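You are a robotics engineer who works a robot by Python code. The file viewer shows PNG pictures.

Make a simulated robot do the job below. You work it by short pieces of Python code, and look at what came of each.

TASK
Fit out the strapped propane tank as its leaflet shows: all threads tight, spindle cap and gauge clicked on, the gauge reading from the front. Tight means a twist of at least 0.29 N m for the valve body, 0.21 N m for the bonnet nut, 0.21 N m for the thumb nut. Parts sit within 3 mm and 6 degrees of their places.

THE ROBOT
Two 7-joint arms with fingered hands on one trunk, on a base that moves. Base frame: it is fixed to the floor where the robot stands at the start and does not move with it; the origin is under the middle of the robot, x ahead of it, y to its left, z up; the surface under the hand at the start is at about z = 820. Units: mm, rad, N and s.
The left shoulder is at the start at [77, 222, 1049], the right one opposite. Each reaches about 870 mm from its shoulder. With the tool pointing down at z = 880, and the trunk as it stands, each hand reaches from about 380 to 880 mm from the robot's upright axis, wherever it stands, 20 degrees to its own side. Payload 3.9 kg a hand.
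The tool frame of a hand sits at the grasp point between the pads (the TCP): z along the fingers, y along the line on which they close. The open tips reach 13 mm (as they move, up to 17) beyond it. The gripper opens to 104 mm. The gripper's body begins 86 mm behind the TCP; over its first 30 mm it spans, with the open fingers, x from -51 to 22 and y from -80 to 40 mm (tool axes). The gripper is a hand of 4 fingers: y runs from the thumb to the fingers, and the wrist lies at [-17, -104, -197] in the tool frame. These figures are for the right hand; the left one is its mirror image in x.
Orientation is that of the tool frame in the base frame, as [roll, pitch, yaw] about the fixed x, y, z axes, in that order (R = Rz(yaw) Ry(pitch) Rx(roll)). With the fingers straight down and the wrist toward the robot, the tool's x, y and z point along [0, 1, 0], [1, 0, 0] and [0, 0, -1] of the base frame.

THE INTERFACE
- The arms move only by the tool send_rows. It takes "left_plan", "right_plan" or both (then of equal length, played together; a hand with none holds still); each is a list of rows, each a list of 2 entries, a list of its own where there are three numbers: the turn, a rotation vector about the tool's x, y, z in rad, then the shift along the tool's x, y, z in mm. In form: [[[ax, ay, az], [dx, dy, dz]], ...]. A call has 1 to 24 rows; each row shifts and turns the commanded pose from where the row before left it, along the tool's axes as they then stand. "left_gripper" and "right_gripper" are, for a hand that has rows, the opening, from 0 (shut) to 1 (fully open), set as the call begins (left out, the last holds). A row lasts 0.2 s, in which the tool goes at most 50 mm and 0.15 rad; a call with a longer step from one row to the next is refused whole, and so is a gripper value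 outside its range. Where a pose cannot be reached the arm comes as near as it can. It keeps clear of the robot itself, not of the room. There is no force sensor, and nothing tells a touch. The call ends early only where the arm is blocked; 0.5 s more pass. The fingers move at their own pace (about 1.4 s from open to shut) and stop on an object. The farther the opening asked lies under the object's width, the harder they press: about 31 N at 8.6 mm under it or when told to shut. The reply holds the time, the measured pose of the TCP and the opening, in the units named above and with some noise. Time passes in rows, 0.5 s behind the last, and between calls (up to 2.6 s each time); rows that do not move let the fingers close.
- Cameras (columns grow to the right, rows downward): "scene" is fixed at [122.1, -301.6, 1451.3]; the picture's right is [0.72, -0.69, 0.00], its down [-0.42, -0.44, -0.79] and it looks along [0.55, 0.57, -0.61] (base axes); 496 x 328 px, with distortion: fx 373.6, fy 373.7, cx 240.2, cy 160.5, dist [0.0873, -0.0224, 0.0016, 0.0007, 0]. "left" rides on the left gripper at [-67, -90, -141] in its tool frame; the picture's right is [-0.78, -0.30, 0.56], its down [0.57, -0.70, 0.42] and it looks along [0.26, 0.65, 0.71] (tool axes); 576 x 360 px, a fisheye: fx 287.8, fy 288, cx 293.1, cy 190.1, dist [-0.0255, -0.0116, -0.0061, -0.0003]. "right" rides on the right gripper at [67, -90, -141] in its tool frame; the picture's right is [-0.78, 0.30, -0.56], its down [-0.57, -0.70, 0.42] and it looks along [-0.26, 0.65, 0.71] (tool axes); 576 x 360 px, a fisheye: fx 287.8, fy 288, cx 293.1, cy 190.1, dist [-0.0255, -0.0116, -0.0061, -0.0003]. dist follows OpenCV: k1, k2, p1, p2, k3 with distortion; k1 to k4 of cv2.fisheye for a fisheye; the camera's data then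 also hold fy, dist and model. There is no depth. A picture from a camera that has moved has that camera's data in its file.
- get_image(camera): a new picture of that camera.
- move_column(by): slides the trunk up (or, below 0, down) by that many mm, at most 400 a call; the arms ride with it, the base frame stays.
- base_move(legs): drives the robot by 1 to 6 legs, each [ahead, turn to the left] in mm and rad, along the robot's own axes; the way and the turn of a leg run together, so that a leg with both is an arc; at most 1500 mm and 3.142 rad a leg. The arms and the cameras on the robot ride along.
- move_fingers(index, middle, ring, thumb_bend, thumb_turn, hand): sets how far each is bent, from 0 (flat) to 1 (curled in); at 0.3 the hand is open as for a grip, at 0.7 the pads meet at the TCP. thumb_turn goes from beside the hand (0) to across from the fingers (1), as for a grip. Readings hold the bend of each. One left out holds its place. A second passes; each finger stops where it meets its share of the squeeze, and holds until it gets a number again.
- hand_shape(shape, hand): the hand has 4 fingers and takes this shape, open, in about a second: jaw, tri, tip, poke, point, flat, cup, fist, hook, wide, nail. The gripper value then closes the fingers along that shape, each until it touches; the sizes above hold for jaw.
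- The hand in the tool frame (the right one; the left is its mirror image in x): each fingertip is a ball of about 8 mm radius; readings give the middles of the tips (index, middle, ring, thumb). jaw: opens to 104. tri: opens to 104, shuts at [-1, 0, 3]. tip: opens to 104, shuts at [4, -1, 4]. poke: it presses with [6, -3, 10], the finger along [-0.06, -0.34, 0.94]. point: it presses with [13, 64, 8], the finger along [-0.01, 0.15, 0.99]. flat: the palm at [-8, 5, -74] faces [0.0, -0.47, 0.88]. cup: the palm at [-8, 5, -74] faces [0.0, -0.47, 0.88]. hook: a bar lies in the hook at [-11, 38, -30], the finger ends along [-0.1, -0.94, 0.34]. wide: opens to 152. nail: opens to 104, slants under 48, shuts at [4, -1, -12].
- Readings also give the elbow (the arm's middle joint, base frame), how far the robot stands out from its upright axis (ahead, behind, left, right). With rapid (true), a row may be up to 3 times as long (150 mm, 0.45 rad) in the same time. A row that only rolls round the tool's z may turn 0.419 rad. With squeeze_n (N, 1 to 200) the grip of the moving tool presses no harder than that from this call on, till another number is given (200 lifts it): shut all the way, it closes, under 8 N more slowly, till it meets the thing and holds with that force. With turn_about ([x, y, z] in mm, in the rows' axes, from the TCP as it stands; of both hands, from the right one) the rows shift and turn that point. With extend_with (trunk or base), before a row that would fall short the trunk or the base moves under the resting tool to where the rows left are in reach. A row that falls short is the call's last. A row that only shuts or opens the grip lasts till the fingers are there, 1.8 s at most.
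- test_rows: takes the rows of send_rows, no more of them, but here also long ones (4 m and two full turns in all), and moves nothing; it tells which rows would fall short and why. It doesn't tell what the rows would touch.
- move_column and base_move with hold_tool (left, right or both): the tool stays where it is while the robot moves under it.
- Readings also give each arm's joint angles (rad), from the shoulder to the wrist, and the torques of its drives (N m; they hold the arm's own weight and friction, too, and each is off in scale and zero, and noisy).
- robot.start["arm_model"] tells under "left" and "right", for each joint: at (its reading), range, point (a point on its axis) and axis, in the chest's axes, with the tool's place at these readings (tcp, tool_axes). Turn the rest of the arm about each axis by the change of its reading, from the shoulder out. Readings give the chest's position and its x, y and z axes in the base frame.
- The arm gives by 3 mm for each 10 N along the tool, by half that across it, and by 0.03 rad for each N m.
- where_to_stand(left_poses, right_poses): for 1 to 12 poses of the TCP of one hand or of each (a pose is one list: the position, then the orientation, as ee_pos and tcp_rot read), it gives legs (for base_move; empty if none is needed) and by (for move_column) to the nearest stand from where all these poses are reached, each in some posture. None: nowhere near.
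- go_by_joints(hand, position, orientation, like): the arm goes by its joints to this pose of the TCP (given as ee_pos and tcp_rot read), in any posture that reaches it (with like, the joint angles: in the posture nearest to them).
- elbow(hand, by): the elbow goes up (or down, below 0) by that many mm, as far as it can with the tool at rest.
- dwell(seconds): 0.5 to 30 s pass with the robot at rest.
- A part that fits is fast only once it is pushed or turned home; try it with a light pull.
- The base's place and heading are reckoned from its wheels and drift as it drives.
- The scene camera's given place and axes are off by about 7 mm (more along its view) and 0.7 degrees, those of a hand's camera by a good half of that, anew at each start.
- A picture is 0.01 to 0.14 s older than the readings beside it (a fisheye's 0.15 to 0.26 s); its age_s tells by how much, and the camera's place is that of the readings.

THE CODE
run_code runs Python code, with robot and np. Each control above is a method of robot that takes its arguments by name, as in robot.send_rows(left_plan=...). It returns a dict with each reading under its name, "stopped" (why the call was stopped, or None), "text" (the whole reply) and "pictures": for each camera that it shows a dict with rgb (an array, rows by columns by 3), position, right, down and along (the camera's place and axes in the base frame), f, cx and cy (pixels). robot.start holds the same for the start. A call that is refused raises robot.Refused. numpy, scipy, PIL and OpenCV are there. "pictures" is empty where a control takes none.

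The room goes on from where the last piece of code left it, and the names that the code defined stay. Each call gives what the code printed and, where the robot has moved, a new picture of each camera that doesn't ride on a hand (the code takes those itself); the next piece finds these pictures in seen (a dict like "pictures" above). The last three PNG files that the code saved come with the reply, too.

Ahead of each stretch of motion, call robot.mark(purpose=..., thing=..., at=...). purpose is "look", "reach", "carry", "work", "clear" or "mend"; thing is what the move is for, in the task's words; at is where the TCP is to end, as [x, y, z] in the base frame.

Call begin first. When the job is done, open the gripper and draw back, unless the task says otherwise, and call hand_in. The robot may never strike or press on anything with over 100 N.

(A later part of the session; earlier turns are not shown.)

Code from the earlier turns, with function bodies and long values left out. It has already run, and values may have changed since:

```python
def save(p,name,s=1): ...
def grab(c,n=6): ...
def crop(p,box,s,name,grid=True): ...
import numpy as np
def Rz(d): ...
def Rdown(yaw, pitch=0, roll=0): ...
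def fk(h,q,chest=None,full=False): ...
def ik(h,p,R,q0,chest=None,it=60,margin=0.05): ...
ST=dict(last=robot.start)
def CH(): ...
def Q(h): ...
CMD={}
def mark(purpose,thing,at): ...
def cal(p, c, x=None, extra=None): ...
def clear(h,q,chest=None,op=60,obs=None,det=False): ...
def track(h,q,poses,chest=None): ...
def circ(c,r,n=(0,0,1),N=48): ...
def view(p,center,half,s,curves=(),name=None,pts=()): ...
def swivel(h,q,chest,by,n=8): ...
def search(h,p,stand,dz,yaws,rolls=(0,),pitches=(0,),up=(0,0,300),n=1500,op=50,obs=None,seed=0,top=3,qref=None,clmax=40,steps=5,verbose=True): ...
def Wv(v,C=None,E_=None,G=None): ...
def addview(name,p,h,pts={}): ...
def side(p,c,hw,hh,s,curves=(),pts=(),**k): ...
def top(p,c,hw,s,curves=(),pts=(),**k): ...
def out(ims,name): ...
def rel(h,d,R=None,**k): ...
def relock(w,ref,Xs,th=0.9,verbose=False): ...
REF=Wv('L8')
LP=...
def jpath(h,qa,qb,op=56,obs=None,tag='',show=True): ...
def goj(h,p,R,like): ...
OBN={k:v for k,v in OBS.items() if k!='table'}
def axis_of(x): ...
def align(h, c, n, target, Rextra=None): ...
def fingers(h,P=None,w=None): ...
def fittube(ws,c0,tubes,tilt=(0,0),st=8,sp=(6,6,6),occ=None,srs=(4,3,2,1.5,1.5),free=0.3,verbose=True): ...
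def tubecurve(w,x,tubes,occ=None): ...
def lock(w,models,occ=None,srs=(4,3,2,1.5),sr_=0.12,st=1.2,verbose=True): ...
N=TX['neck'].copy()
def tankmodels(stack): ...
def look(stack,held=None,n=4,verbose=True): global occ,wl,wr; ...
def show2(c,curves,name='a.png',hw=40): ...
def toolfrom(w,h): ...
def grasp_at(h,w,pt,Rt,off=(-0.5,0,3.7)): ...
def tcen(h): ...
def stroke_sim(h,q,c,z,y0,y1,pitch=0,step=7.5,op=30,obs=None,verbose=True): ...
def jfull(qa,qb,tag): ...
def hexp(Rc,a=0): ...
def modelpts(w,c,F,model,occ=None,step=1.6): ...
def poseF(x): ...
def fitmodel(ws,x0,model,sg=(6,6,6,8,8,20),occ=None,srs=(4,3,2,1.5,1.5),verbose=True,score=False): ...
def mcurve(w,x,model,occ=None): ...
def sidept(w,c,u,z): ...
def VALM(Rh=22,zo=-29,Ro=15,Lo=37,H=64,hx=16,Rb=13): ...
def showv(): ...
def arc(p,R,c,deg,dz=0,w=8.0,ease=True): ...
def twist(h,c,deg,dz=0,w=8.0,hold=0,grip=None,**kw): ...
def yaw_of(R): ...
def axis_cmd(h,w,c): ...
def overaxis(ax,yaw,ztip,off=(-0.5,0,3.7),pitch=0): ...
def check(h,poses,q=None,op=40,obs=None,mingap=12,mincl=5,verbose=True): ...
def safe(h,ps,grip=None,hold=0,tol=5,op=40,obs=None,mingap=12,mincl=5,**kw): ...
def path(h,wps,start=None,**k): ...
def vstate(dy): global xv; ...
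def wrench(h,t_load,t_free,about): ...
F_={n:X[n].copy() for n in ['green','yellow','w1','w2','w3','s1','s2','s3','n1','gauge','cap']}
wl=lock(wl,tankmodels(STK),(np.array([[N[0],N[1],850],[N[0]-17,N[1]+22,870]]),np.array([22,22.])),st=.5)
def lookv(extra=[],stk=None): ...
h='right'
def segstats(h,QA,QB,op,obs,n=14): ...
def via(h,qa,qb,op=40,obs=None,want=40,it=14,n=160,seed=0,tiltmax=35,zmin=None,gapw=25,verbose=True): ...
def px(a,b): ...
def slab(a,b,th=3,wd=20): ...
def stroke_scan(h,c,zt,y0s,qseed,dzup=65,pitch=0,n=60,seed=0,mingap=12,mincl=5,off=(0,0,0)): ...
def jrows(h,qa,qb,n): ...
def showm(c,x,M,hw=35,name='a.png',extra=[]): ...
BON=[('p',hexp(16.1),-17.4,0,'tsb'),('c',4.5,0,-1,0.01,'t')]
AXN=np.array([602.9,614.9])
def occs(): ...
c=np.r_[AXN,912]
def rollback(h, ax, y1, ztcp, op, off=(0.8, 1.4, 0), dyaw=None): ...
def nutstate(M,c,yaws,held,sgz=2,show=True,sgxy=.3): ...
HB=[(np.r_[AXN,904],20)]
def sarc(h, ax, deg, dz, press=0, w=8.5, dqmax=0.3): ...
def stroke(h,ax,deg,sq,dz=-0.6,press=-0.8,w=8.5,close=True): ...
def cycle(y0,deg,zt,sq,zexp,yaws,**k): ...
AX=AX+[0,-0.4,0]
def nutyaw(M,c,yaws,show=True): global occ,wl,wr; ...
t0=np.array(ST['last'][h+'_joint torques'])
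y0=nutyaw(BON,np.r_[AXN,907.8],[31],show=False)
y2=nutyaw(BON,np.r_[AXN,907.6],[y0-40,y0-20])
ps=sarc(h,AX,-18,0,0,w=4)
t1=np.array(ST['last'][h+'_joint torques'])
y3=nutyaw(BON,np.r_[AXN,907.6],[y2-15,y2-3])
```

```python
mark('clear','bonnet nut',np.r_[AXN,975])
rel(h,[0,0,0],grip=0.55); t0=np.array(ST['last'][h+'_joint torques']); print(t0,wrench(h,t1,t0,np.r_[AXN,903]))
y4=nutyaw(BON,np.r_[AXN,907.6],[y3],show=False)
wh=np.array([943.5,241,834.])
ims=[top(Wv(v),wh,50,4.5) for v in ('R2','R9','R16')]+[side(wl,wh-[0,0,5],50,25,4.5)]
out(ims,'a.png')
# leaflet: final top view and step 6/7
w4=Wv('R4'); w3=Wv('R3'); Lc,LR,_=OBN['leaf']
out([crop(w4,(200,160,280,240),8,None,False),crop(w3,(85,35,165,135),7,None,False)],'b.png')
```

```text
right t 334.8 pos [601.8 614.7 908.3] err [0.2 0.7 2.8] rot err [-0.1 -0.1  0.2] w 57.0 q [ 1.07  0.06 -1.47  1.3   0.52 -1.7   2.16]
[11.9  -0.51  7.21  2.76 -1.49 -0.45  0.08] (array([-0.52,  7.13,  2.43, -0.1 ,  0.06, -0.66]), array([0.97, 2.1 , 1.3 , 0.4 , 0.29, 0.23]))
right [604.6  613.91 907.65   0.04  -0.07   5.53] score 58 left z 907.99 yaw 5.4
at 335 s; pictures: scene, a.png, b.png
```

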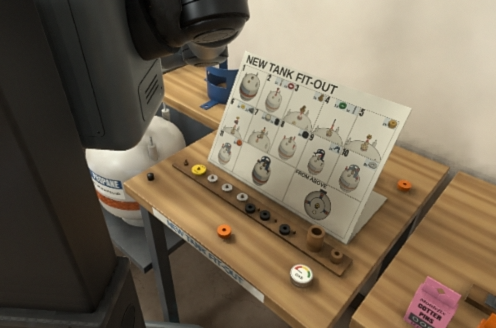

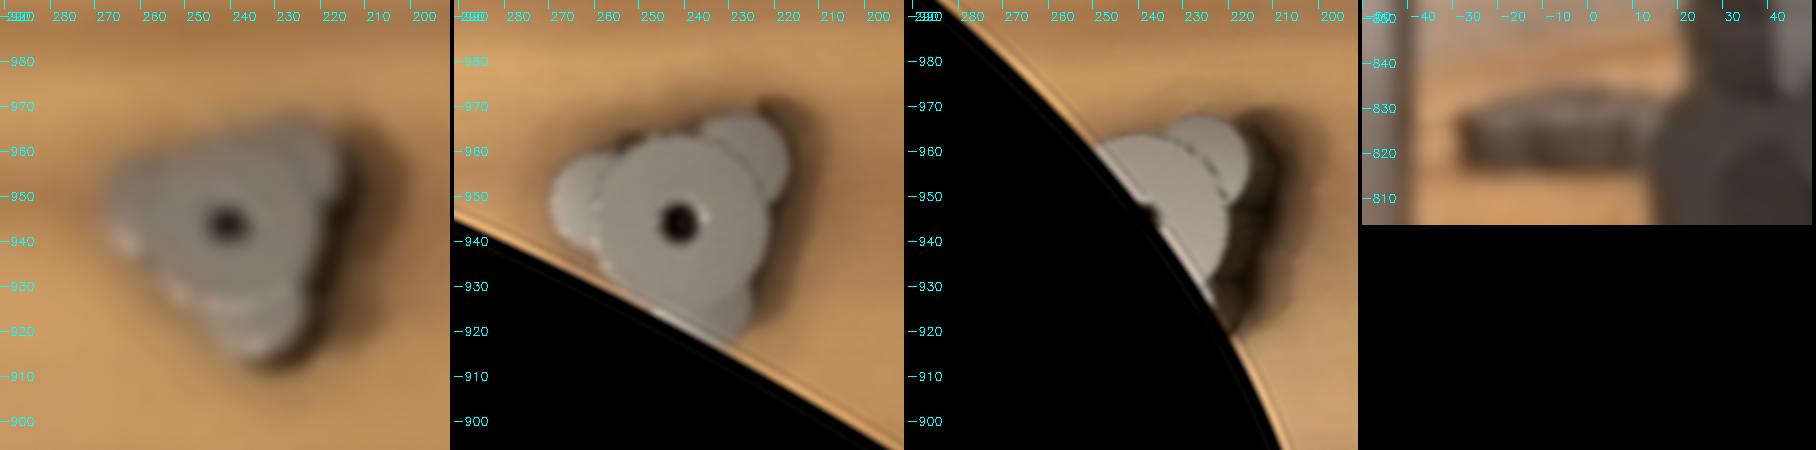

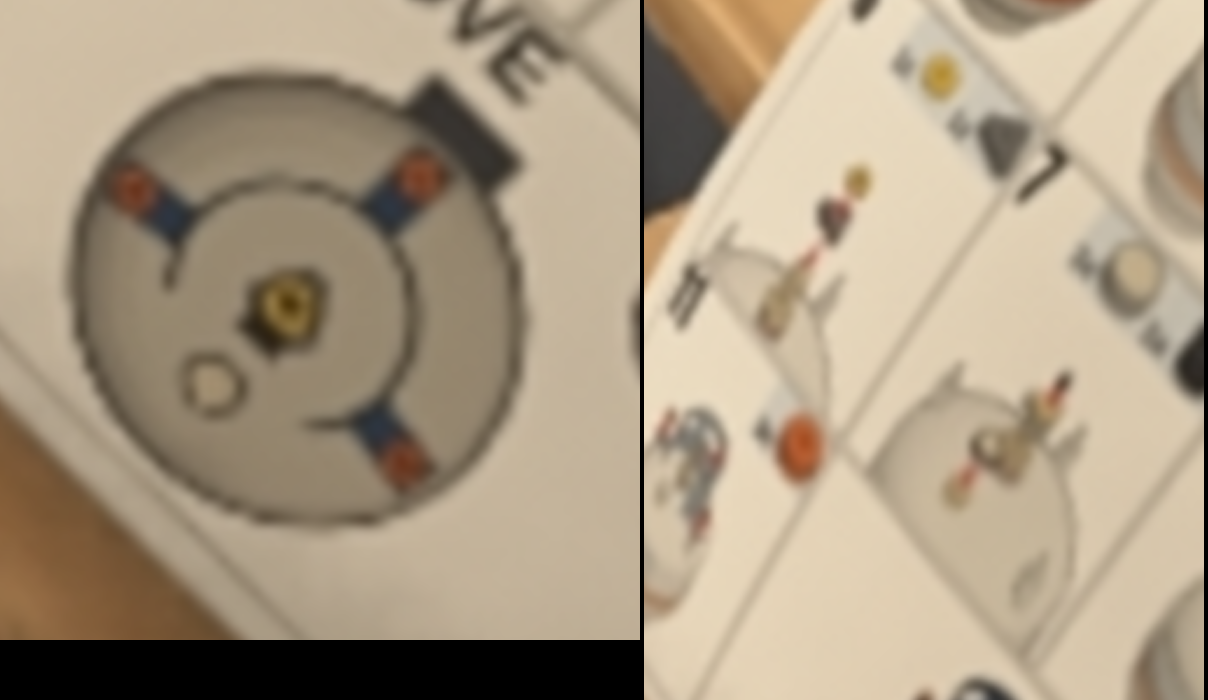

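```python
STK=[(3.6,0,70,97,'s'),(13.4,0,16,46.3,'t'),(22,14.5,-13,-5.5,'bs'),(24,0,-22,-13,'ts')]
for y in (-45,15,75,135):
    print('yaw',y); res=search(h,wh+[0,0,1],None,0,[y],up=(0,0,150),n=700,op=64,obs=OBN,top=300,qref=Q(h),verbose=False); sk=set()
    for par,ql,qu in res:
        k=(int(np.sign(ql[5])),int(np.round(ql[4]/2)))
        if k not in sk: sk.add(k); print('  ',ql.round(2),qu.round(2),clear(h,ql,None,64,OBN,True))
```

```text
yaw -45
   [ 1.05  0.98 -1.55  1.16 -2.19  1.26 -1.01] [ 1.24  1.25 -1.49  1.49 -2.08  1.49 -1.09] {'leaf': (24, 13), 'leafbase': (72, 32), 'wall': (73, 21), 'gus2': (62, 18)}
   [ 1.29  0.95 -2.12  1.5   1.07 -1.12  2.62] [ 1.58  1.24 -2.08  1.84  1.17 -1.33  2.49] {'leaf': (-32, 14), 'leafbase': (72, 32), 'wall': (73, 21), 'gus2': (17, 16)}
   [ 1.18  0.99 -1.95  1.5   0.98 -1.2   2.57] [ 1.42  1.27 -1.88  1.83  1.1  -1.42  2.45] {'leaf': (-39, 14), 'leafbase': (72, 32), 'wall': (73, 21), 'gus2': (16, 15)}
yaw 15
   [ 0.94  1.26 -1.53  1.43 -2.41  0.6  -1.73] [ 1.14  1.56 -1.49  1.71 -2.11  0.76 -1.97] {'leaf': (14, 18), 'leafbase': (60, 32), 'wall': (65, 25), 'gus2': (38, 18)}
   [ 1.4   1.13 -2.49  1.57  0.09 -0.47  2.56] [ 1.81  1.46 -2.54  1.96  0.53 -0.59  1.97] {'leaf': (-21, 15), 'leafbase': (60, 32), 'wall': (65, 25), 'gus2': (38, 18)}
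yaw 75
   [ 1.03  1.25 -1.68  1.37  2.43 -0.32 -1.  ] [ 1.5   1.55 -1.97  1.72  2.26 -0.41 -0.68] {'leaf': (34, 14), 'wall': (69, 31), 'gus2': (74, 41)}
   [ 0.82  1.25 -1.68  1.2  -0.14  0.38  1.46] [ 1.24  1.56 -1.89  1.49 -0.41  0.48  1.84] {'leaf': (1, 13), 'wall': (69, 31), 'gus1': (75, 12), 'gus2': (74, 41)}
   [ 1.36  1.11 -2.49  1.41  1.12  0.38  0.6 ] [ 1.71  1.46 -2.54  1.59  0.19  0.38  1.4 ] {'leaf': (11, 14), 'wall': (69, 31), 'gus2': (74, 41)}
yaw 135
   [ 0.86  0.66 -0.63  0.42  1.67 -1.51 -2.02] [ 0.71  1.04 -0.53  1.15  1.82 -1.62 -1.58] {'leaf': (2, 9), 'leafbase': (63, 20), 'wall': (-10, 18), 'gus2': (72, 20)}
   [1.07 0.49 2.49 0.42 1.67 1.54 0.54] [1.56 0.3  2.34 1.17 1.58 1.75 0.3 ] {'leaf': (1, 9), 'leafbase': (63, 20), 'wall': (-10, 18), 'gus2': (72, 20)}
at 335 s; pictures: none, as the robot has not moved
```

```python
ql0,e=ik(h,wh+[0,0,1],Rdown(75),np.array([1.03,1.25,-1.68,1.37,2.43,-0.32,-1.0]))
def retpath(p0,R0,yE=121.5,zE=962):
    return path(h,[(p0+[0,0,15],None,10),(p0+[-5,15,90],None),(np.array([850,420,1020.]),Rdown(90)),(np.array([700,560,1010.]),Rdown(110)),overaxis(N,yE,zE+20,(0,0,0)),overaxis(N,yE,zE,(0,0,0))+(12,)],start=(p0,R0),v=45,rad=1.2)
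for by in (0,-30,-60,-90):
    ql=swivel(h,ql0,CH(),by) if by else ql0
    print(by,ql.round(2),clear(h,ql,None,64,OBN,True)); check(h,retpath(wh+[0,0,1],Rdown(75)),q=ql,op=50)
```

```text
0 [ 1.02  1.25 -1.68  1.37  2.43 -0.32 -1.  ] {'leaf': (34, 14), 'wall': (69, 31), 'gus2': (74, 41)}
OK  e 0.000 lim 0.41(j3) cl 12@4 gap 52 dq 0.17 q4min 1.38 q6min 0.27 [ 1.72  0.47 -1.94  1.57  2.11 -0.31 -0.4 ] {'leaf': (12, 41), 'gus2': (75, 41)}
-30 [ 0.78  1.27 -1.35  1.42  2.03 -0.38 -0.74] {'leaf': (14, 13), 'wall': (69, 31), 'gus2': (74, 41)}
OK  e 0.000 lim 0.66(j4) cl 12@4 gap 52 dq 0.14 q4min 1.43 q6min 0.38 [ 1.33  0.56 -1.53  1.6   1.54 -0.63 -0.21] {'leaf': (12, 41), 'gus2': (75, 41)}
-60 [ 0.56  1.22 -1.04  1.43  1.78 -0.48 -0.64] {'leaf': (-4, 13), 'wall': (69, 31), 'gus2': (74, 41)}
BAD e 0.000 lim 0.67(j4) cl 0@0 gap 52 dq 0.11 q4min 1.45 q6min 0.48 [ 1.11  0.51 -1.28  1.59  1.36 -0.83 -0.24] {'leaf': (-1, 13), 'wall': (69, 31), 'gus2': (75, 41)}
-90 [ 0.41  1.14 -0.79  1.43  1.61 -0.59 -0.61] {'leaf': (-19, 13), 'wall': (69, 31), 'gus1': (62, 11), 'gus2': (74, 41)}
BAD e 0.000 lim 0.68(j4) cl -16@0 gap 52 dq 0.10 q4min 1.44 q6min 0.59 [ 1.    0.46 -1.14  1.58  1.25 -0.95 -0.28] {'leaf': (-16, 13), 'wall': (69, 31), 'gus1': (65, 11), 'gus2': (75, 41)}
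at 335 s; pictures: none, as the robot has not moved
```

```python
ql=swivel(h,ql0,CH(),-8); qb=track(h,ql,[(wh+[0,0,z],Rdown(75)) for z in np.linspace(0,70,8)])[-1][0]; print(ql.round(2),qb.round(2))
p0,R0_=CMD[h]; ps0=path(h,[(p0+[0,0,25],R0_,15),(p0+[0,0,62],Rdown(20),25)]); ok,qa=check(h,ps0,op=57)
OBT=dict(OBN,spindle=(np.array([N[0],N[1],890.]),np.eye(3),np.array([8,8,50.])))
jpath(h,qa,qb,60,OBT,'direct')
qm=via(h,qa,qb,op=60,obs=OBT,want=30,zmin=900,tiltmax=40,it=16)
```

```text
[ 0.95  1.26 -1.58  1.39  2.29 -0.33 -0.9 ] [ 1.14  1.42 -1.71  1.58  2.22 -0.34 -0.75]
OK  e 0.001 lim 0.27(j6) cl 90@0 gap 61 dq 0.08 q4min 1.30 q6min 1.64 [ 1.13  0.24 -1.44  1.58  0.52 -1.64  1.92] 
direct clear -18 at 18 {'leaf': (-18, 16), 'leafbase': (52, 32), 'collar': (35, 31), 'gus2': (77, 15)} dev 74 sink 39 tilt 33
cost 912 qm [ 1.35  1.11 -1.43  1.59  1.67 -1.32  0.46] p [ 860.  363. 1043.]
  a clear 21 at 1 {'spindle': (22, 32)} dev 49 sink 14 tilt 36
  b clear 29 at 22 {'leaf': (30, 41)} dev 26 sink 0 tilt 36
  gap 73.0
at 335 s; pictures: none, as the robot has not moved
```

```python
ps0=path(h,[(p0+[0,0,25],R0_,15),(p0+[4,-4,78],Rdown(20),28)]); ok,qa=check(h,ps0,op=57)
safe(h,ps0,grip=0.62,op=57)
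mark('reach','handwheel',wh)
c_,d_=jpath(h,Q(h),qm,64,OBT); assert c_>20
goj(h,*fk(h,qm),qm)
c_,d_=jpath(h,Q(h),qb,64,OBT); assert c_>20
goj(h,wh+[0,0,70],Rdown(75),qb)
PR=grab('right',4); wr=cal(PR,'right')
out([top(wr,wh,45,6.2,[circ(wh,20)],tick=10),crop(wr,(0,0,576,360),560/360,None,False)],'a.png')
```

```text
OK  e 0.001 lim 0.26(j6) cl 90@0 gap 61 dq 0.10 q4min 1.30 q6min 1.67 [ 1.14  0.27 -1.41  1.63  0.53 -1.67  1.91] 
right t 336.4 pos [606.  608.6 985.6] err [ 0.4 -1.4  2.1] rot err [ 0.2 -0.2  0.1] w 64.5 q [ 1.15  0.28 -1.42  1.64  0.54 -1.67  1.92]
 clear 29 at 20 {'collar': (30, 25)} dev 45 sink 17 tilt 36
right t 338.6 pos [ 859.   362.9 1042.5] err [ 0.2 -0.1 -0.7] rot err [-0.  -0.3  0.1] w 64.6 q [ 1.32  1.12 -1.38  1.6   1.64 -1.35  0.46]
{'leaf': (44, 32)}
 clear 28 at 22 {'leaf': (28, 41)} dev 28 sink 0 tilt 36
right t 340.4 pos [944.3 241.5 903.6] err [ 0.8  0.5 -0.4] rot err [0.2 0.1 0. ] w 64.6 q [ 1.07  1.43 -1.62  1.58  2.15 -0.37 -0.71]
{'leaf': (44, 41), 'wall': (69, 31)}
at 340 s; pictures: scene, a.png
```

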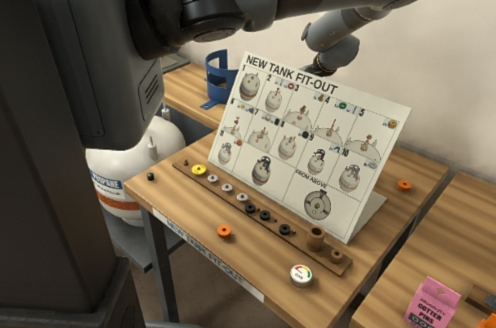

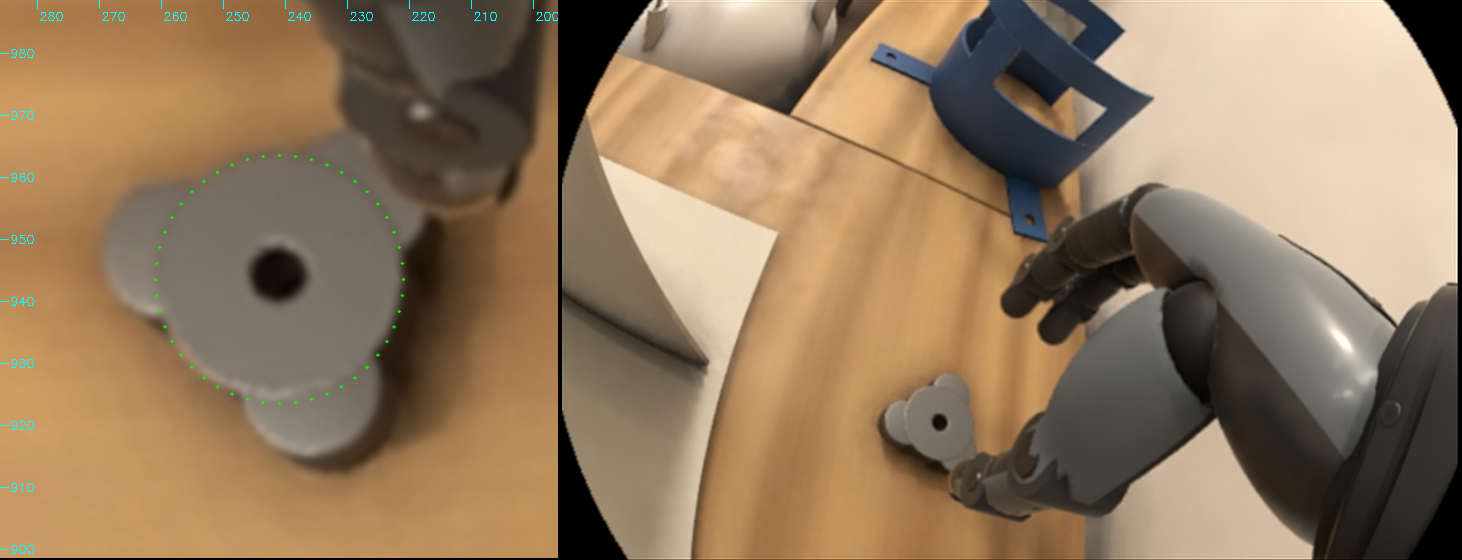

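```python
addview('R20',PR,'right'); occ=fingers(h,PR)
I3=np.eye(3)
def WHM(H=14,dl=1.5,rl=11,cl=18,Rh=20): return [('c',Rh,4.5,-H,0,'tbs')]+[('c',rl,0,-H,-dl,'tbs',I3,[cl*np.cos(a),cl*np.sin(a),0]) for a in np.radians([0,120,240])]
rs=[]
for H in (10,12,14):
  for dl in (0.5,1.5):
    x,s=fitmodel([wr],[944.5,241.3,820+H,0,0,75],WHM(H,dl),sg=(2,2,.2,.1,.1,10),occ=occ,score=True,verbose=False); rs.append((s,H,dl,x)); print(H,dl,x.round(1),round(s))
s,H,dl,xw=max(rs,key=lambda a:a[0]); WM=WHM(H,dl)
wl=relock(cal(grab('left',4),'left'),REF,LP)
out([top(wr,wh,35,8,[mcurve(wr,xw,WM,occ)],tick=5),side(wl,xw[:3]-[0,0,5],35,20,8,[mcurve(wl,xw,WM)],tick=5)],'a.png')
```

```text
10 0.5 [945.2 242.2 830.   -0.   -0.   75. ] 81
10 1.5 [945.3 242.3 830.   -0.   -0.   75. ] 93
12 0.5 [944.4 241.6 832.   -0.   -0.   75.6] 107
12 1.5 [944.6 241.7 832.   -0.    0.   75.5] 106
14 0.5 [944.1 241.1 834.   -0.   -0.   75.8] 129
14 1.5 [944.1 241.2 834.   -0.    0.   75.5] 124
at 340 s; pictures: a.png
```

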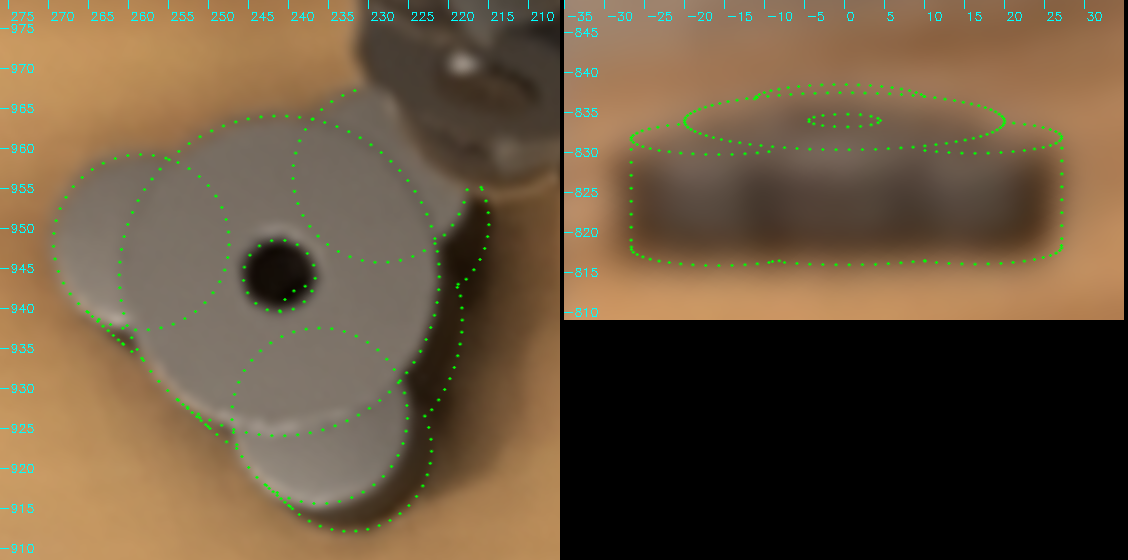

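```python
WM=WHM(14,1.0); Rt=Rdown(75.6); pg=grasp_at(h,wr,[xw[0],xw[1],830.6],Rt,off=(-0.2,-3.0,3.7)); print(pg)
ps=path(h,[(pg+[0,0,22],Rt),(pg,Rt,10)],v=25); ok,qe=check(h,ps,op=64); print(clear(h,qe,None,64,OBN,True))
safe(h,ps,hold=1,op=64,mincl=12); print(clear(h,Q(h),None,64,OBN,True))
PR=grab('right',4); wr=cal(PR,'right'); occ=fingers(h,PR)
xw=fitmodel([wr],xw,WM,sg=(2,2,.3,.1,.1,10),occ=occ); t,R_=toolfrom(wr,h); print(R_.T@(xw[:3]-t),ST['last']['right_fingertips'])
out([top(wr,wh,45,6.2,[mcurve(wr,xw,WM,occ)],tick=5),view(wr,wh,70,4)],'a.png')
```

```text
[944.96511515 243.5960544  834.69551369]
OK  e 0.001 lim 0.63(j5) cl 25@5 gap 318 dq 0.06 q4min 1.38 q6min 0.35 [ 0.91  1.26 -1.51  1.38  2.23 -0.36 -0.89] 
{'leaf': (26, 13), 'wall': (68, 31), 'gus2': (74, 41)}
right t 342.3 pos [945.6 244.2 834.3] err [ 0.6  0.6 -0.4] rot err [ 0.1  0.1 -0.1] w 64.6 q [ 0.89  1.26 -1.49  1.38  2.2  -0.36 -0.86]
{'leaf': (24, 13), 'wall': (69, 31), 'gus2': (73, 41)}
fit c [945.64 238.84 834.01] tilt [-0. -0.] yaw 75.4 [(115, 167)]
[ 0.14095571 -4.46992319  0.09354872] [[10.0, 39.9, 4.0], [-10.8, 39.8, 4.3], [-30.2, -6.6, -54.1], [-1.0, -40.8, 2.7]]
at 342 s; pictures: scene, a.png
```

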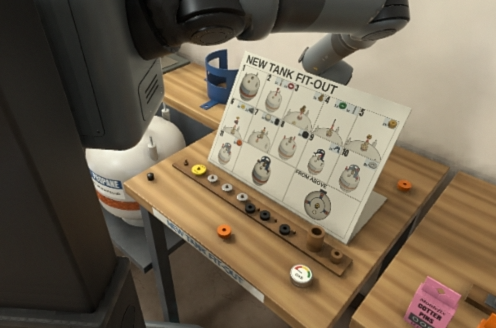

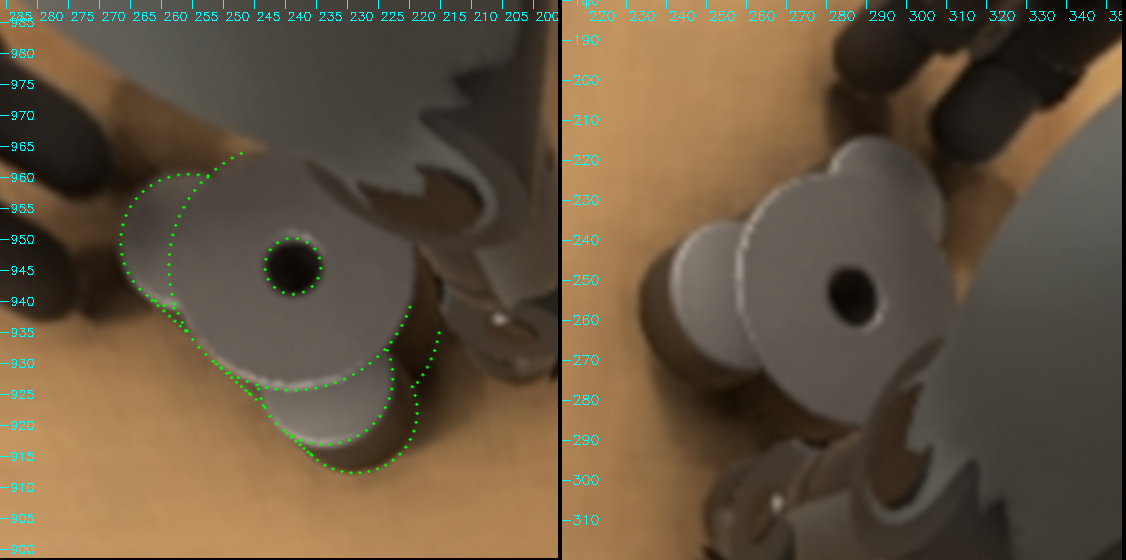

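```python
rel(h,Rt@[0,-1.0,0],grip=0.25,squeeze_n=10,hold=5); print(ST['last']['right_fingertips'])
mark('carry','handwheel',np.r_[AXN,922])
p0=CMD[h][0].copy(); safe(h,path(h,[(p0+[0,0,16],None,7)]),hold=1,op=50); print(ST['last']['right_fingertips'])
PR=grab('right',4); wr=cal(PR,'right'); occ=fingers(h,PR); t,R_=toolfrom(wr,h)
rs=[fitmodel([wr],np.r_[t+R_@[0,-3,0],tx,ty,75],WM,sg=(3,3,1,8,8,10),occ=occ,score=True) for tx,ty in ((0,0),(5,5),(-5,-5))]; xw=max(rs,key=lambda a:a[1])[0]; print(R_.T@(xw[:3]-t))
out([top(wr,t,45,6.2,[mcurve(wr,xw,WM,occ)],tick=5),view(wr,t,70,4)],'a.png')
```

```text
right t 343.9 pos [944.4 243.5 834.6] err [-0.3  0.9 -0.1] rot err [ 0.1  0.2 -0.1] w 41.4 q [ 0.89  1.26 -1.49  1.38  2.2  -0.36 -0.86]
[[9.0, 28.7, 3.6], [-11.0, 27.6, 3.5], [-29.8, -7.0, -60.4], [-0.2, -29.7, 3.9]]
right t 344.9 pos [944.6 242.3 850.9] err [-0.1 -0.3  0.2] rot err [0.1 0.1 0. ] w 41.3 q [ 0.92  1.3  -1.51  1.44  2.18 -0.36 -0.82]
[[9.0, 28.7, 3.6], [-11.0, 27.6, 3.5], [-30.5, -4.0, -65.4], [-0.2, -29.7, 3.9]]
fit c [944.7  239.63 850.79] tilt [-1.  -0.9] yaw 75.7 [(104, 150)]
fit c [944.67 239.6  850.84] tilt [-0.8 -0.7] yaw 75.8 [(104, 150)]
fit c [944.7  239.63 850.77] tilt [-1. -1.] yaw 75.8 [(104, 151)]
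[ 0.10221276 -3.67952821  0.2862569 ]
at 345 s; pictures: scene, a.png
```

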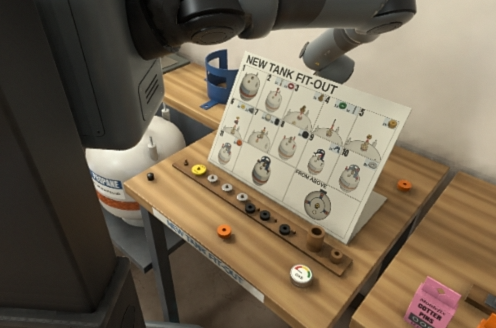

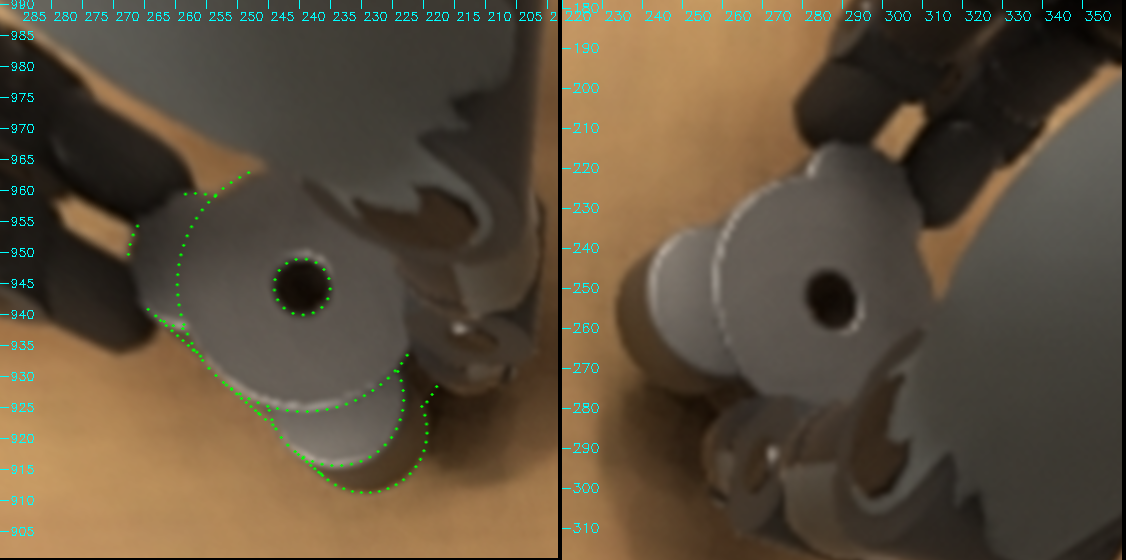

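```python
p0,R0_=CMD[h]; offw=(0.1,-3.7,0.2)
ps=path(h,[(p0+[-3,12,70],None),(np.array([880,400,1000.]),Rdown(85)),(np.array([720,550,1005.]),Rdown(108)),overaxis(AXN,121.5,978,offw),overaxis(AXN,121.5,960,offw)+(12,)],v=45,rad=1.2)
check(h,ps,op=46); safe(h,ps,hold=1,op=46,mincl=15)
c=np.r_[AXN,960]; HB=[(np.r_[AXN,900],19)]
lookv(HB+[(c-[0,0,7],28)])
rs=[fitmodel([wl,wr],np.r_[c+[0,0,dz],0,0,1.5],WM,sg=(3,3,3,5,5,8),occ=occ,score=True) for dz in (0,2.5,-2.5)]; xw=max(rs,key=lambda a:a[1])[0]
showm(np.r_[AXN,945],xw,WM,hw=40)
```

```text
OK  e 0.000 lim 0.71(j4) cl 14@3 gap 49 dq 0.16 q4min 1.50 q6min 0.35 [ 1.48  0.54 -1.7   1.59  1.7  -0.49 -0.22] {'leaf': (14, 41)}
BAD e 0.000 lim 0.71(j4) cl 14@3 gap 49 dq 0.16 q4min 1.50 q6min 0.35 [ 1.48  0.54 -1.7   1.59  1.7  -0.49 -0.22] {'leaf': (14, 41)}
Traceback (most recent call last):
  File "code178", line 3, in <module>
    check(h,ps,op=46); safe(h,ps,hold=1,op=46,mincl=15)
                       ~~~~^^^^^^^^^^^^^^^^^^^^^^^^^^^^
AssertionError: path refused by my check
at 345 s; pictures: none, as the robot has not moved
```

```python
ps=path(h,[(p0+[-3,25,70],None),(np.array([915,420,1000.]),Rdown(92)),(np.array([740,560,1005.]),Rdown(110)),overaxis(AXN,121.5,978,offw),overaxis(AXN,121.5,960,offw)+(12,)],v=45,rad=1.2)
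check(h,ps,op=46); safe(h,ps,hold=1,op=46,mincl=22)
c=np.r_[AXN,960]; HB=[(np.r_[AXN,900],19)]
lookv(HB+[(c-[0,0,7],28)])
rs=[fitmodel([wl,wr],np.r_[c+[0,0,dz],0,0,1.5],WM,sg=(3,3,3,5,5,8),occ=occ,score=True) for dz in (0,2.5,-2.5)]; xw=max(rs,key=lambda a:a[1])[0]
showm(np.r_[AXN,945],xw,WM,hw=40)
```

```text
OK  e 0.000 lim 0.72(j5) cl 26@5 gap 49 dq 0.16 q4min 1.49 q6min 0.35 [ 1.5   0.54 -1.72  1.59  1.72 -0.48 -0.23] 
right t 348.7 pos [600.7 617.5 959.4] err [-0.4 -0.6 -0.8] rot err [ 0.1 -0.2 -0.1] w 41.2 q [ 1.54  0.53 -1.76  1.59  1.75 -0.45 -0.22]
lock [-0.04  0.03  0.    0.31  0.    0.18] inl 343/579
lock [-0.09 -0.    0.1  -0.97 -0.21 -0.63] inl 162/444
fit c [603.38 614.49 958.51] tilt [ 1.5 -2.3] yaw 2.4 [(51, 89), (80, 158)]
fit c [603.43 614.52 958.51] tilt [ 1.5 -2.4] yaw 2.6 [(57, 89), (80, 158)]
fit c [603.42 614.55 958.45] tilt [ 1.5 -2.5] yaw 2.5 [(58, 89), (82, 158)]
at 349 s; pictures: scene, a.png
```

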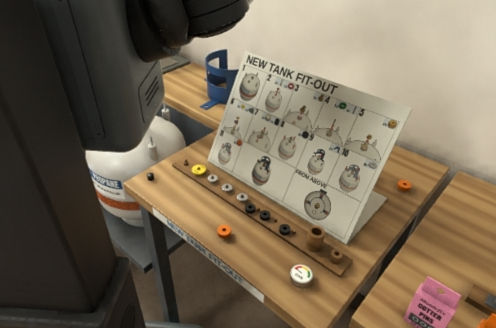

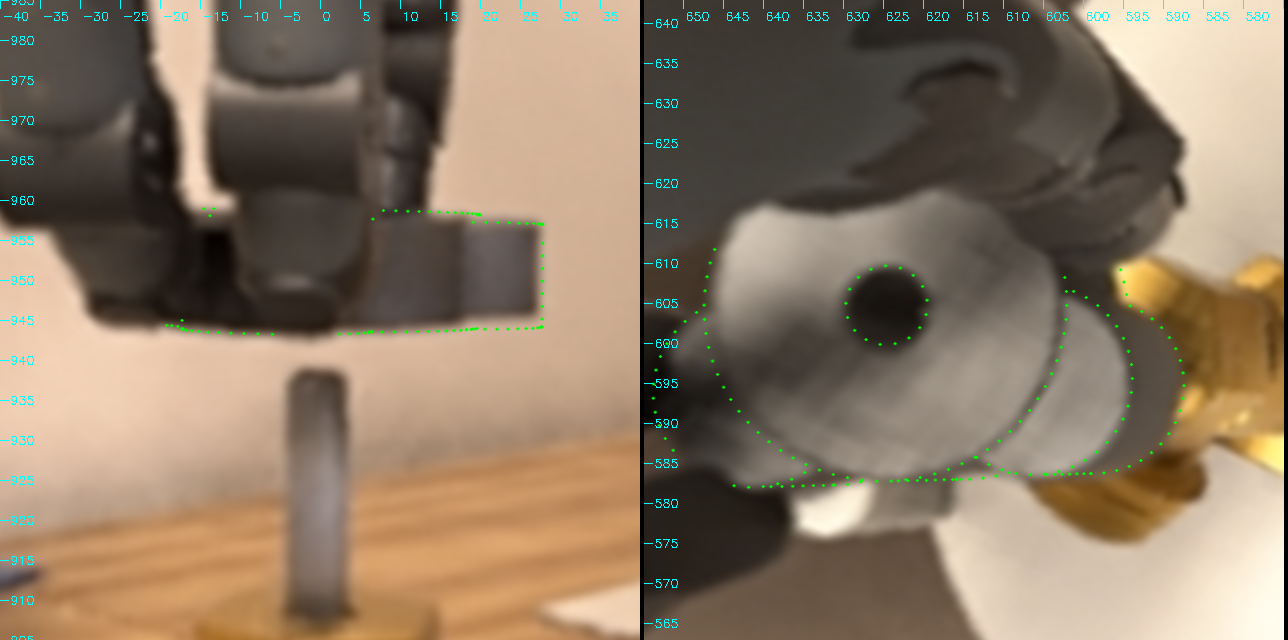

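```python
WM=[('c',20,4.5,-14,0,'tbs')]+[('c',11,0,-13,-1,'tbs',I3,[18*np.cos(a),18*np.sin(a),0]) for a in np.radians([0,120,240])]
xw=fitmodel([wl,wr],xw,WM,sg=(3,3,3,5,5,8),occ=occ,srs=(2,1.5,1.5))
xs=fittube([wl],[AXN[0],AXN[1],937],[(3.6,0,-25,0,'s')],st=1,sp=(1,1,.1))
tgt=np.array([xs[0],xs[1],954.6])
pa,Ra=align(h,xw[:3],axis_of(xw[3:5]),tgt,Rz(1.5-xw[5]))
safe(h,path(h,[(pa,Ra)],v=3,w=0.03),hold=1,op=46)
lookv(HB+[(tgt-[0,0,7],28)])
xw=fitmodel([wl,wr],np.r_[tgt,0,0,1.5],WM,sg=(2,2,2,3,3,5),occ=occ)
showm(np.r_[AXN,945],xw,WM,hw=40)
```

```text
fit c [603.31 614.36 958.48] tilt [ 0.5 -1. ] yaw 2.3 [(75, 126), (85, 159)]
fit c [603.1  615.18 937.  ] tilt [0. 0.] dR 0.22 inl ['30/30']
right t 349.4 pos [600.8 619.4 956.4] err [-0.1  0.4  0.2] rot err [-0.1  0.1  0.1] w 41.2 q [ 1.54  0.52 -1.76  1.57  1.76 -0.47 -0.21]
lock [-0.05  0.03 -0.    0.23 -0.06  0.13] inl 333/573
lock [-0.12  0.06  0.22 -1.25 -0.93  0.37] inl 156/454
fit c [602.7  615.54 954.7 ] tilt [ 1.6 -0.3] yaw 1.5 [(85, 134), (83, 156)]
at 349 s; pictures: scene, a.png
```

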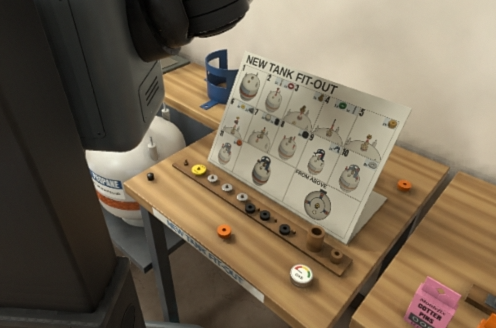

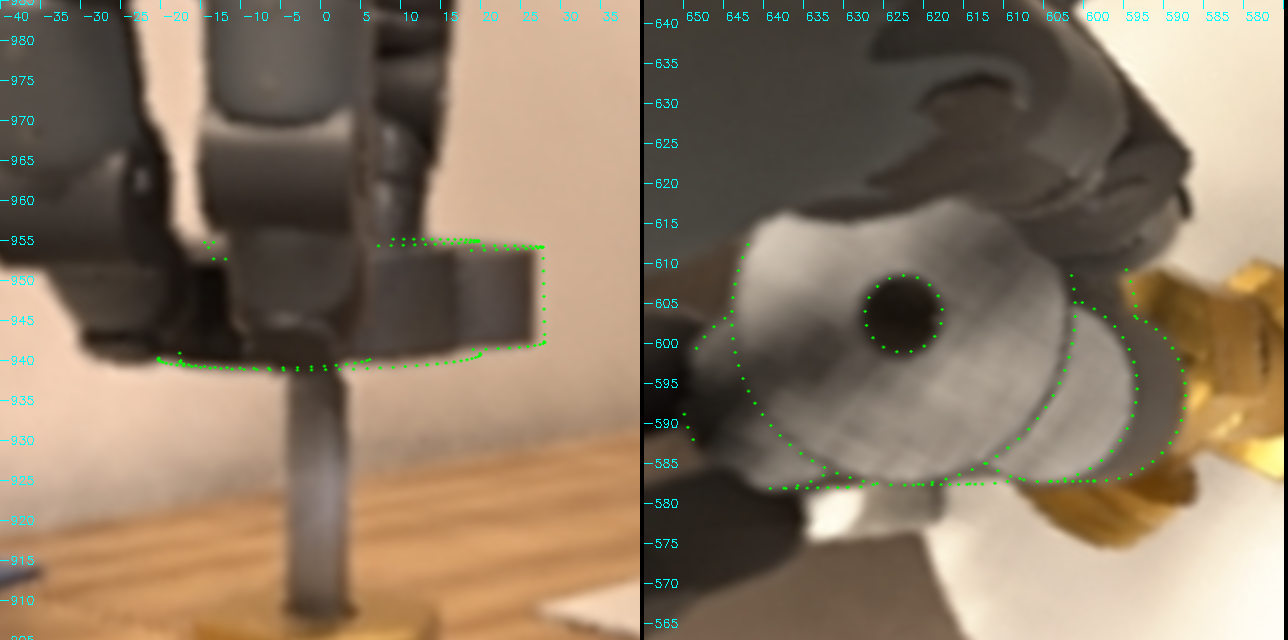

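```python
p0=CMD[h][0].copy(); tq0=np.array(ST['last']['right_joint torques'])
safe(h,path(h,[(p0+[0.3,-0.3,-1],None,2),(p0+[0.3,-0.3,-6],None,2.5),(p0+[0.3,-0.3,-18],None,5)]),hold=1,op=46)
c=np.r_[AXN,936.7]; lookv(HB+[(c-[0,0,7],28)])
xw=fitmodel([wl,wr],np.r_[c,0,0,1.5],WM,sg=(2,2,3,3,3,5),occ=occ); print(wrench(h,ST['last']['right_joint torques'],tq0,c)[0])
showm(np.r_[AXN,930],xw,WM,hw=40)
```

```text
right t 350.9 pos [601.6 618.8 937.8] err [ 0.4  0.1 -0.4] rot err [-0.1  0.2  0.1] w 40.8 q [ 1.51  0.49 -1.76  1.54  1.74 -0.45 -0.22]
lock [-0.05  0.03 -0.01  0.27 -0.02  0.13] inl 339/571
lock [-0.11 -0.    0.11 -1.14  0.33 -0.38] inl 173/445
fit c [603.71 615.01 936.98] tilt [2.3 0.8] yaw 1.1 [(48, 114), (89, 155)]
[-0.48  0.85 -0.88  0.09 -0.29 -0.27]
at 351 s; pictures: scene, a.png
```

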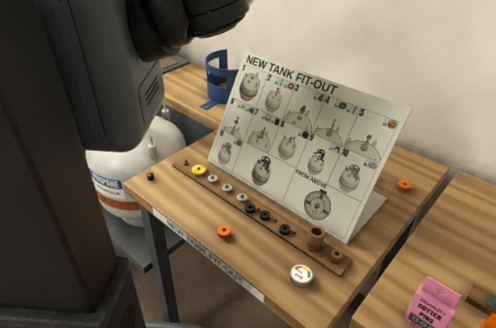

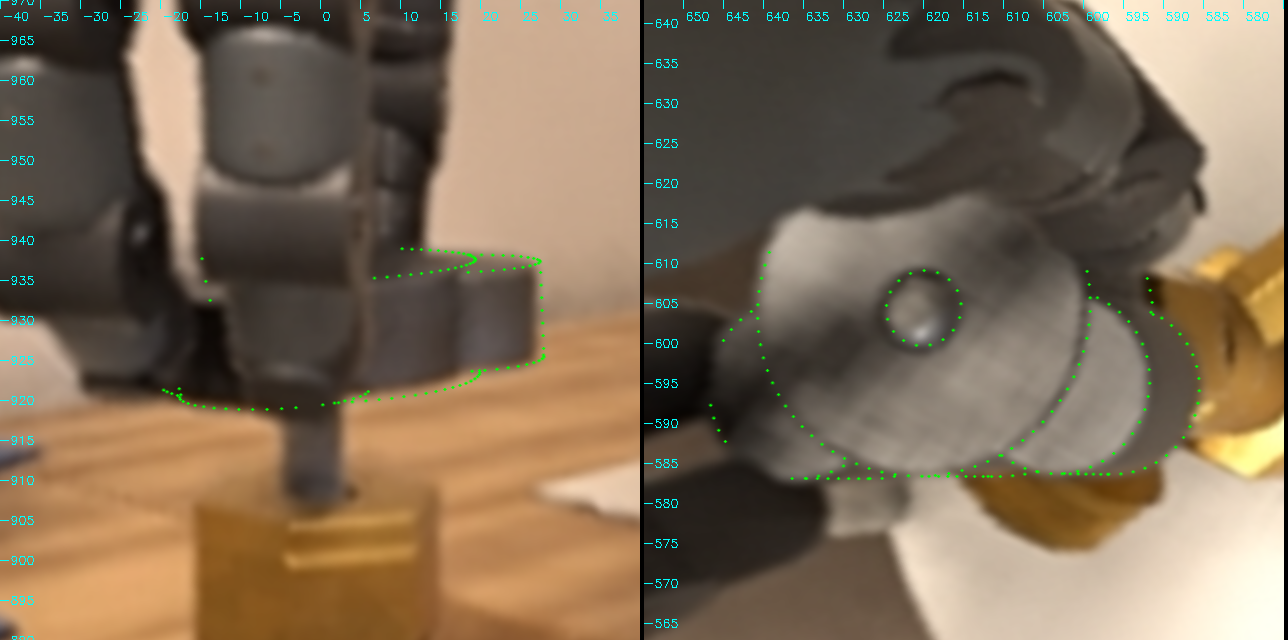

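```python
pa,Ra=align(h,xw[:3],axis_of(xw[3:5]),np.r_[AXN,921.4])
safe(h,path(h,[(pa+[0,0,10],Ra,4),(pa,Ra,4)]),hold=0,op=46)
mark('clear','handwheel',np.r_[AXN,965])
rel(h,[0,0,0],grip=0.58)
c=np.r_[AXN,921.7]; lookv(HB+[(c-[0,0,7],28)])
xw=fitmodel([wl,wr],np.r_[c,0,0,1.5],WM,sg=(2,2,3,3,3,5),occ=occ)
showm(np.r_[AXN,920],xw,WM,hw=40)
```

```text
right t 352.1 pos [600.9 619.1 923.6] err [0.6 0.5 1. ] rot err [0.1 0.3 0.2] w 40.6 q [ 1.53  0.46 -1.85  1.54  1.64 -0.36 -0.12]
right t 353.5 pos [600.  618.7 923.4] err [-0.3  0.1  0.8] rot err [0.  0.2 0. ] w 60.1 q [ 1.52  0.46 -1.85  1.54  1.63 -0.36 -0.12]
lock [-0.05  0.03 -0.    0.26  0.01  0.16] inl 323/571
lock [-0.15  0.07  0.19 -0.84 -0.67 -1.21] inl 167/484
fit c [602.74 615.49 922.37] tilt [ 0.7 -1.1] yaw 2.0 [(46, 95), (106, 172)]
at 354 s; pictures: scene, a.png
```

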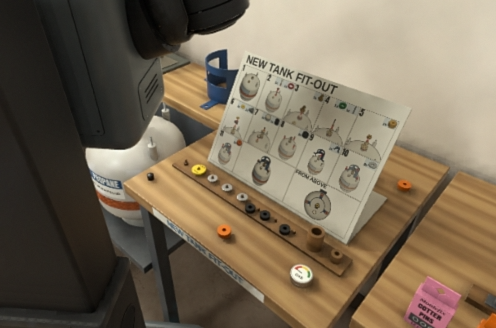

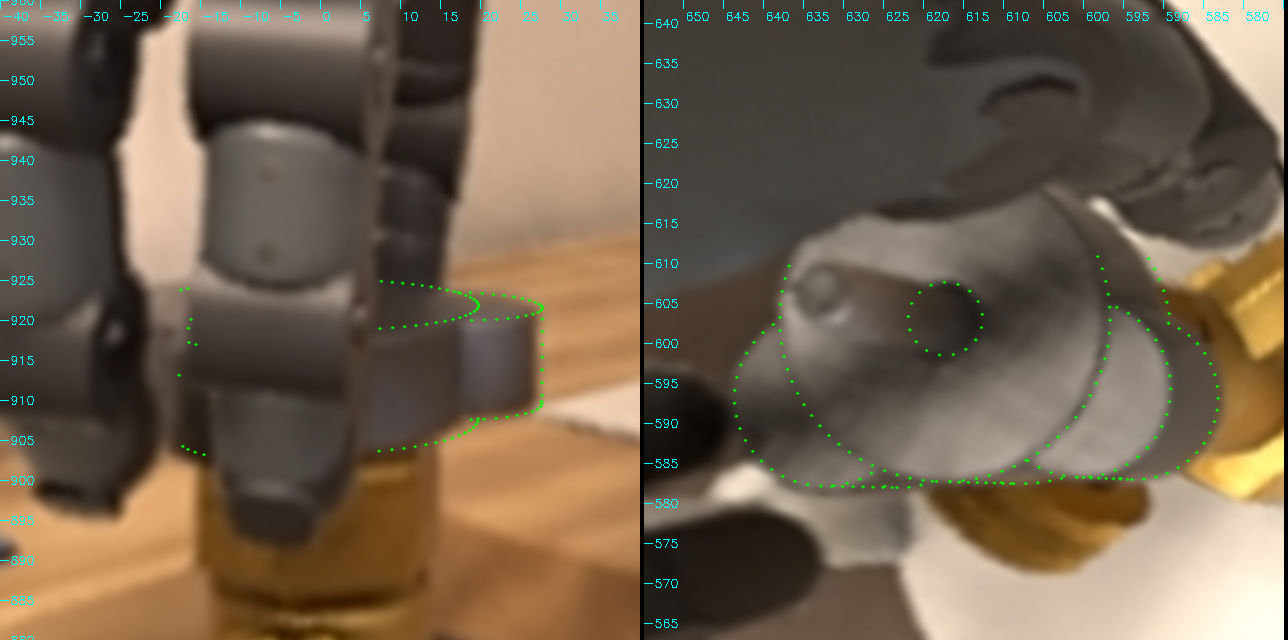

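```python
STK=[(3.6,0,83,97,'s'),(13.4,0,16,46.3,'t'),(22,14.5,-13,-5.5,'bs'),(24,0,-22,-13,'ts')]; HB=[(np.r_[AXN,900],19),(np.r_[AXN,915],28)]
ye=F_['yellow']; p0,R0_=CMD[h]
for y in (60,75,90,105):
    ps=path(h,[(p0+[0,0,25],None,15),(p0+[0,-10,50],None),(np.array([575,430,950.]),Rdown((y+121)/2)),(ye+[0,0,60],Rdown(y))],v=45,rad=1)
    print(y,end=' '); ok,q1=check(h,ps,op=60)
    ps2=path(h,[(ye+[0,0,1],Rdown(y)),(ye+[0,0,40],Rdown(y)),(np.array([575,430,950.]),Rdown((y+50)/2)),overaxis(AXN,50,962,(0,0,0))],start=ps[-1],v=30); check(h,ps2,q=q1,op=50)
```

```text
60 BAD e 0.001 lim 0.05(j4) cl 46@11 gap 42 dq 0.51 q4min 1.56 q6min 0.33 [ 0.61  1.38 -1.79  2.46 -0.35 -0.94  1.64] 
OK  e 0.000 lim 0.10(j4) cl 26@1 gap 55 dq 0.12 q4min 1.72 q6min 0.90 [ 1.1   0.42 -1.46  1.72  0.46 -1.29  1.5 ] 
75 OK  e 0.000 lim 0.07(j4) cl 53@10 gap 42 dq 0.45 q4min 1.56 q6min 0.32 [ 0.61  1.46 -1.75  2.44 -0.31 -0.68  1.42] 
OK  e 0.000 lim 0.10(j4) cl 31@1 gap 55 dq 0.12 q4min 1.72 q6min 0.65 [ 1.09  0.41 -1.45  1.72  0.45 -1.29  1.5 ] 
90 OK  e 0.001 lim 0.09(j4) cl 62@10 gap 42 dq 0.37 q4min 1.56 q6min 0.29 [ 0.66  1.5  -1.75  2.41 -0.17 -0.46  1.12] 
OK  e 0.000 lim 0.11(j4) cl 38@1 gap 55 dq 0.12 q4min 1.72 q6min 0.43 [ 1.09  0.41 -1.45  1.72  0.45 -1.29  1.49] 
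105 OK  e 0.001 lim 0.11(j4) cl 64@10 gap 42 dq 0.30 q4min 1.56 q6min 0.28 [ 0.84  1.5  -1.87  2.41  0.11 -0.31  0.72] 
OK  e 0.000 lim 0.12(j4) cl 41@1 gap 55 dq 0.13 q4min 1.72 q6min 0.28 [ 1.07  0.41 -1.43  1.72  0.44 -1.3   1.48]
at 354 s; pictures: none, as the robot has not moved
```

```python
ps=path(h,[(p0+[0,0,25],None,15),(p0+[0,-10,50],None),(np.array([578,440,945.]),Rdown(105)),(ye+[0,0,45],Rdown(90))],v=45,rad=1)
mark('reach','yellow disc',ye)
safe(h,ps,hold=1,op=60,grip=0.56)
PR=grab('right',4); wr=cal(PR,'right'); occ=fingers(h,PR); wl=relock(cal(grab('left',4),'left'),REF,LP)
YM=[(20,4.3,-4,0,'tbs')]
xy=fittube([wr],ye,YM,st=.3,sp=(3,3,.5),occ=occ,free=1)
out([top(wr,ye,35,8,[tubecurve(wr,xy,YM,occ)],tick=5),side(wl,ye-[0,0,5],35,25,8,[tubecurve(wl,xy,YM,occ)],tick=5)],'a.png'); save(PR,'b.png',2)
```

```text
right t 356.3 pos [586.2 283.3 884.8] err [-0.7 -0.8  1.3] rot err [ 0.  -0.3  0.2] w 58.8 q [ 0.59  1.46 -1.7   2.37 -0.19 -0.46  1.11]
fit c [588.77 283.71 838.51] tilt [0. 0.] dR -0.64 inl ['61/127']
at 356 s; pictures: scene, a.png, b.png
```

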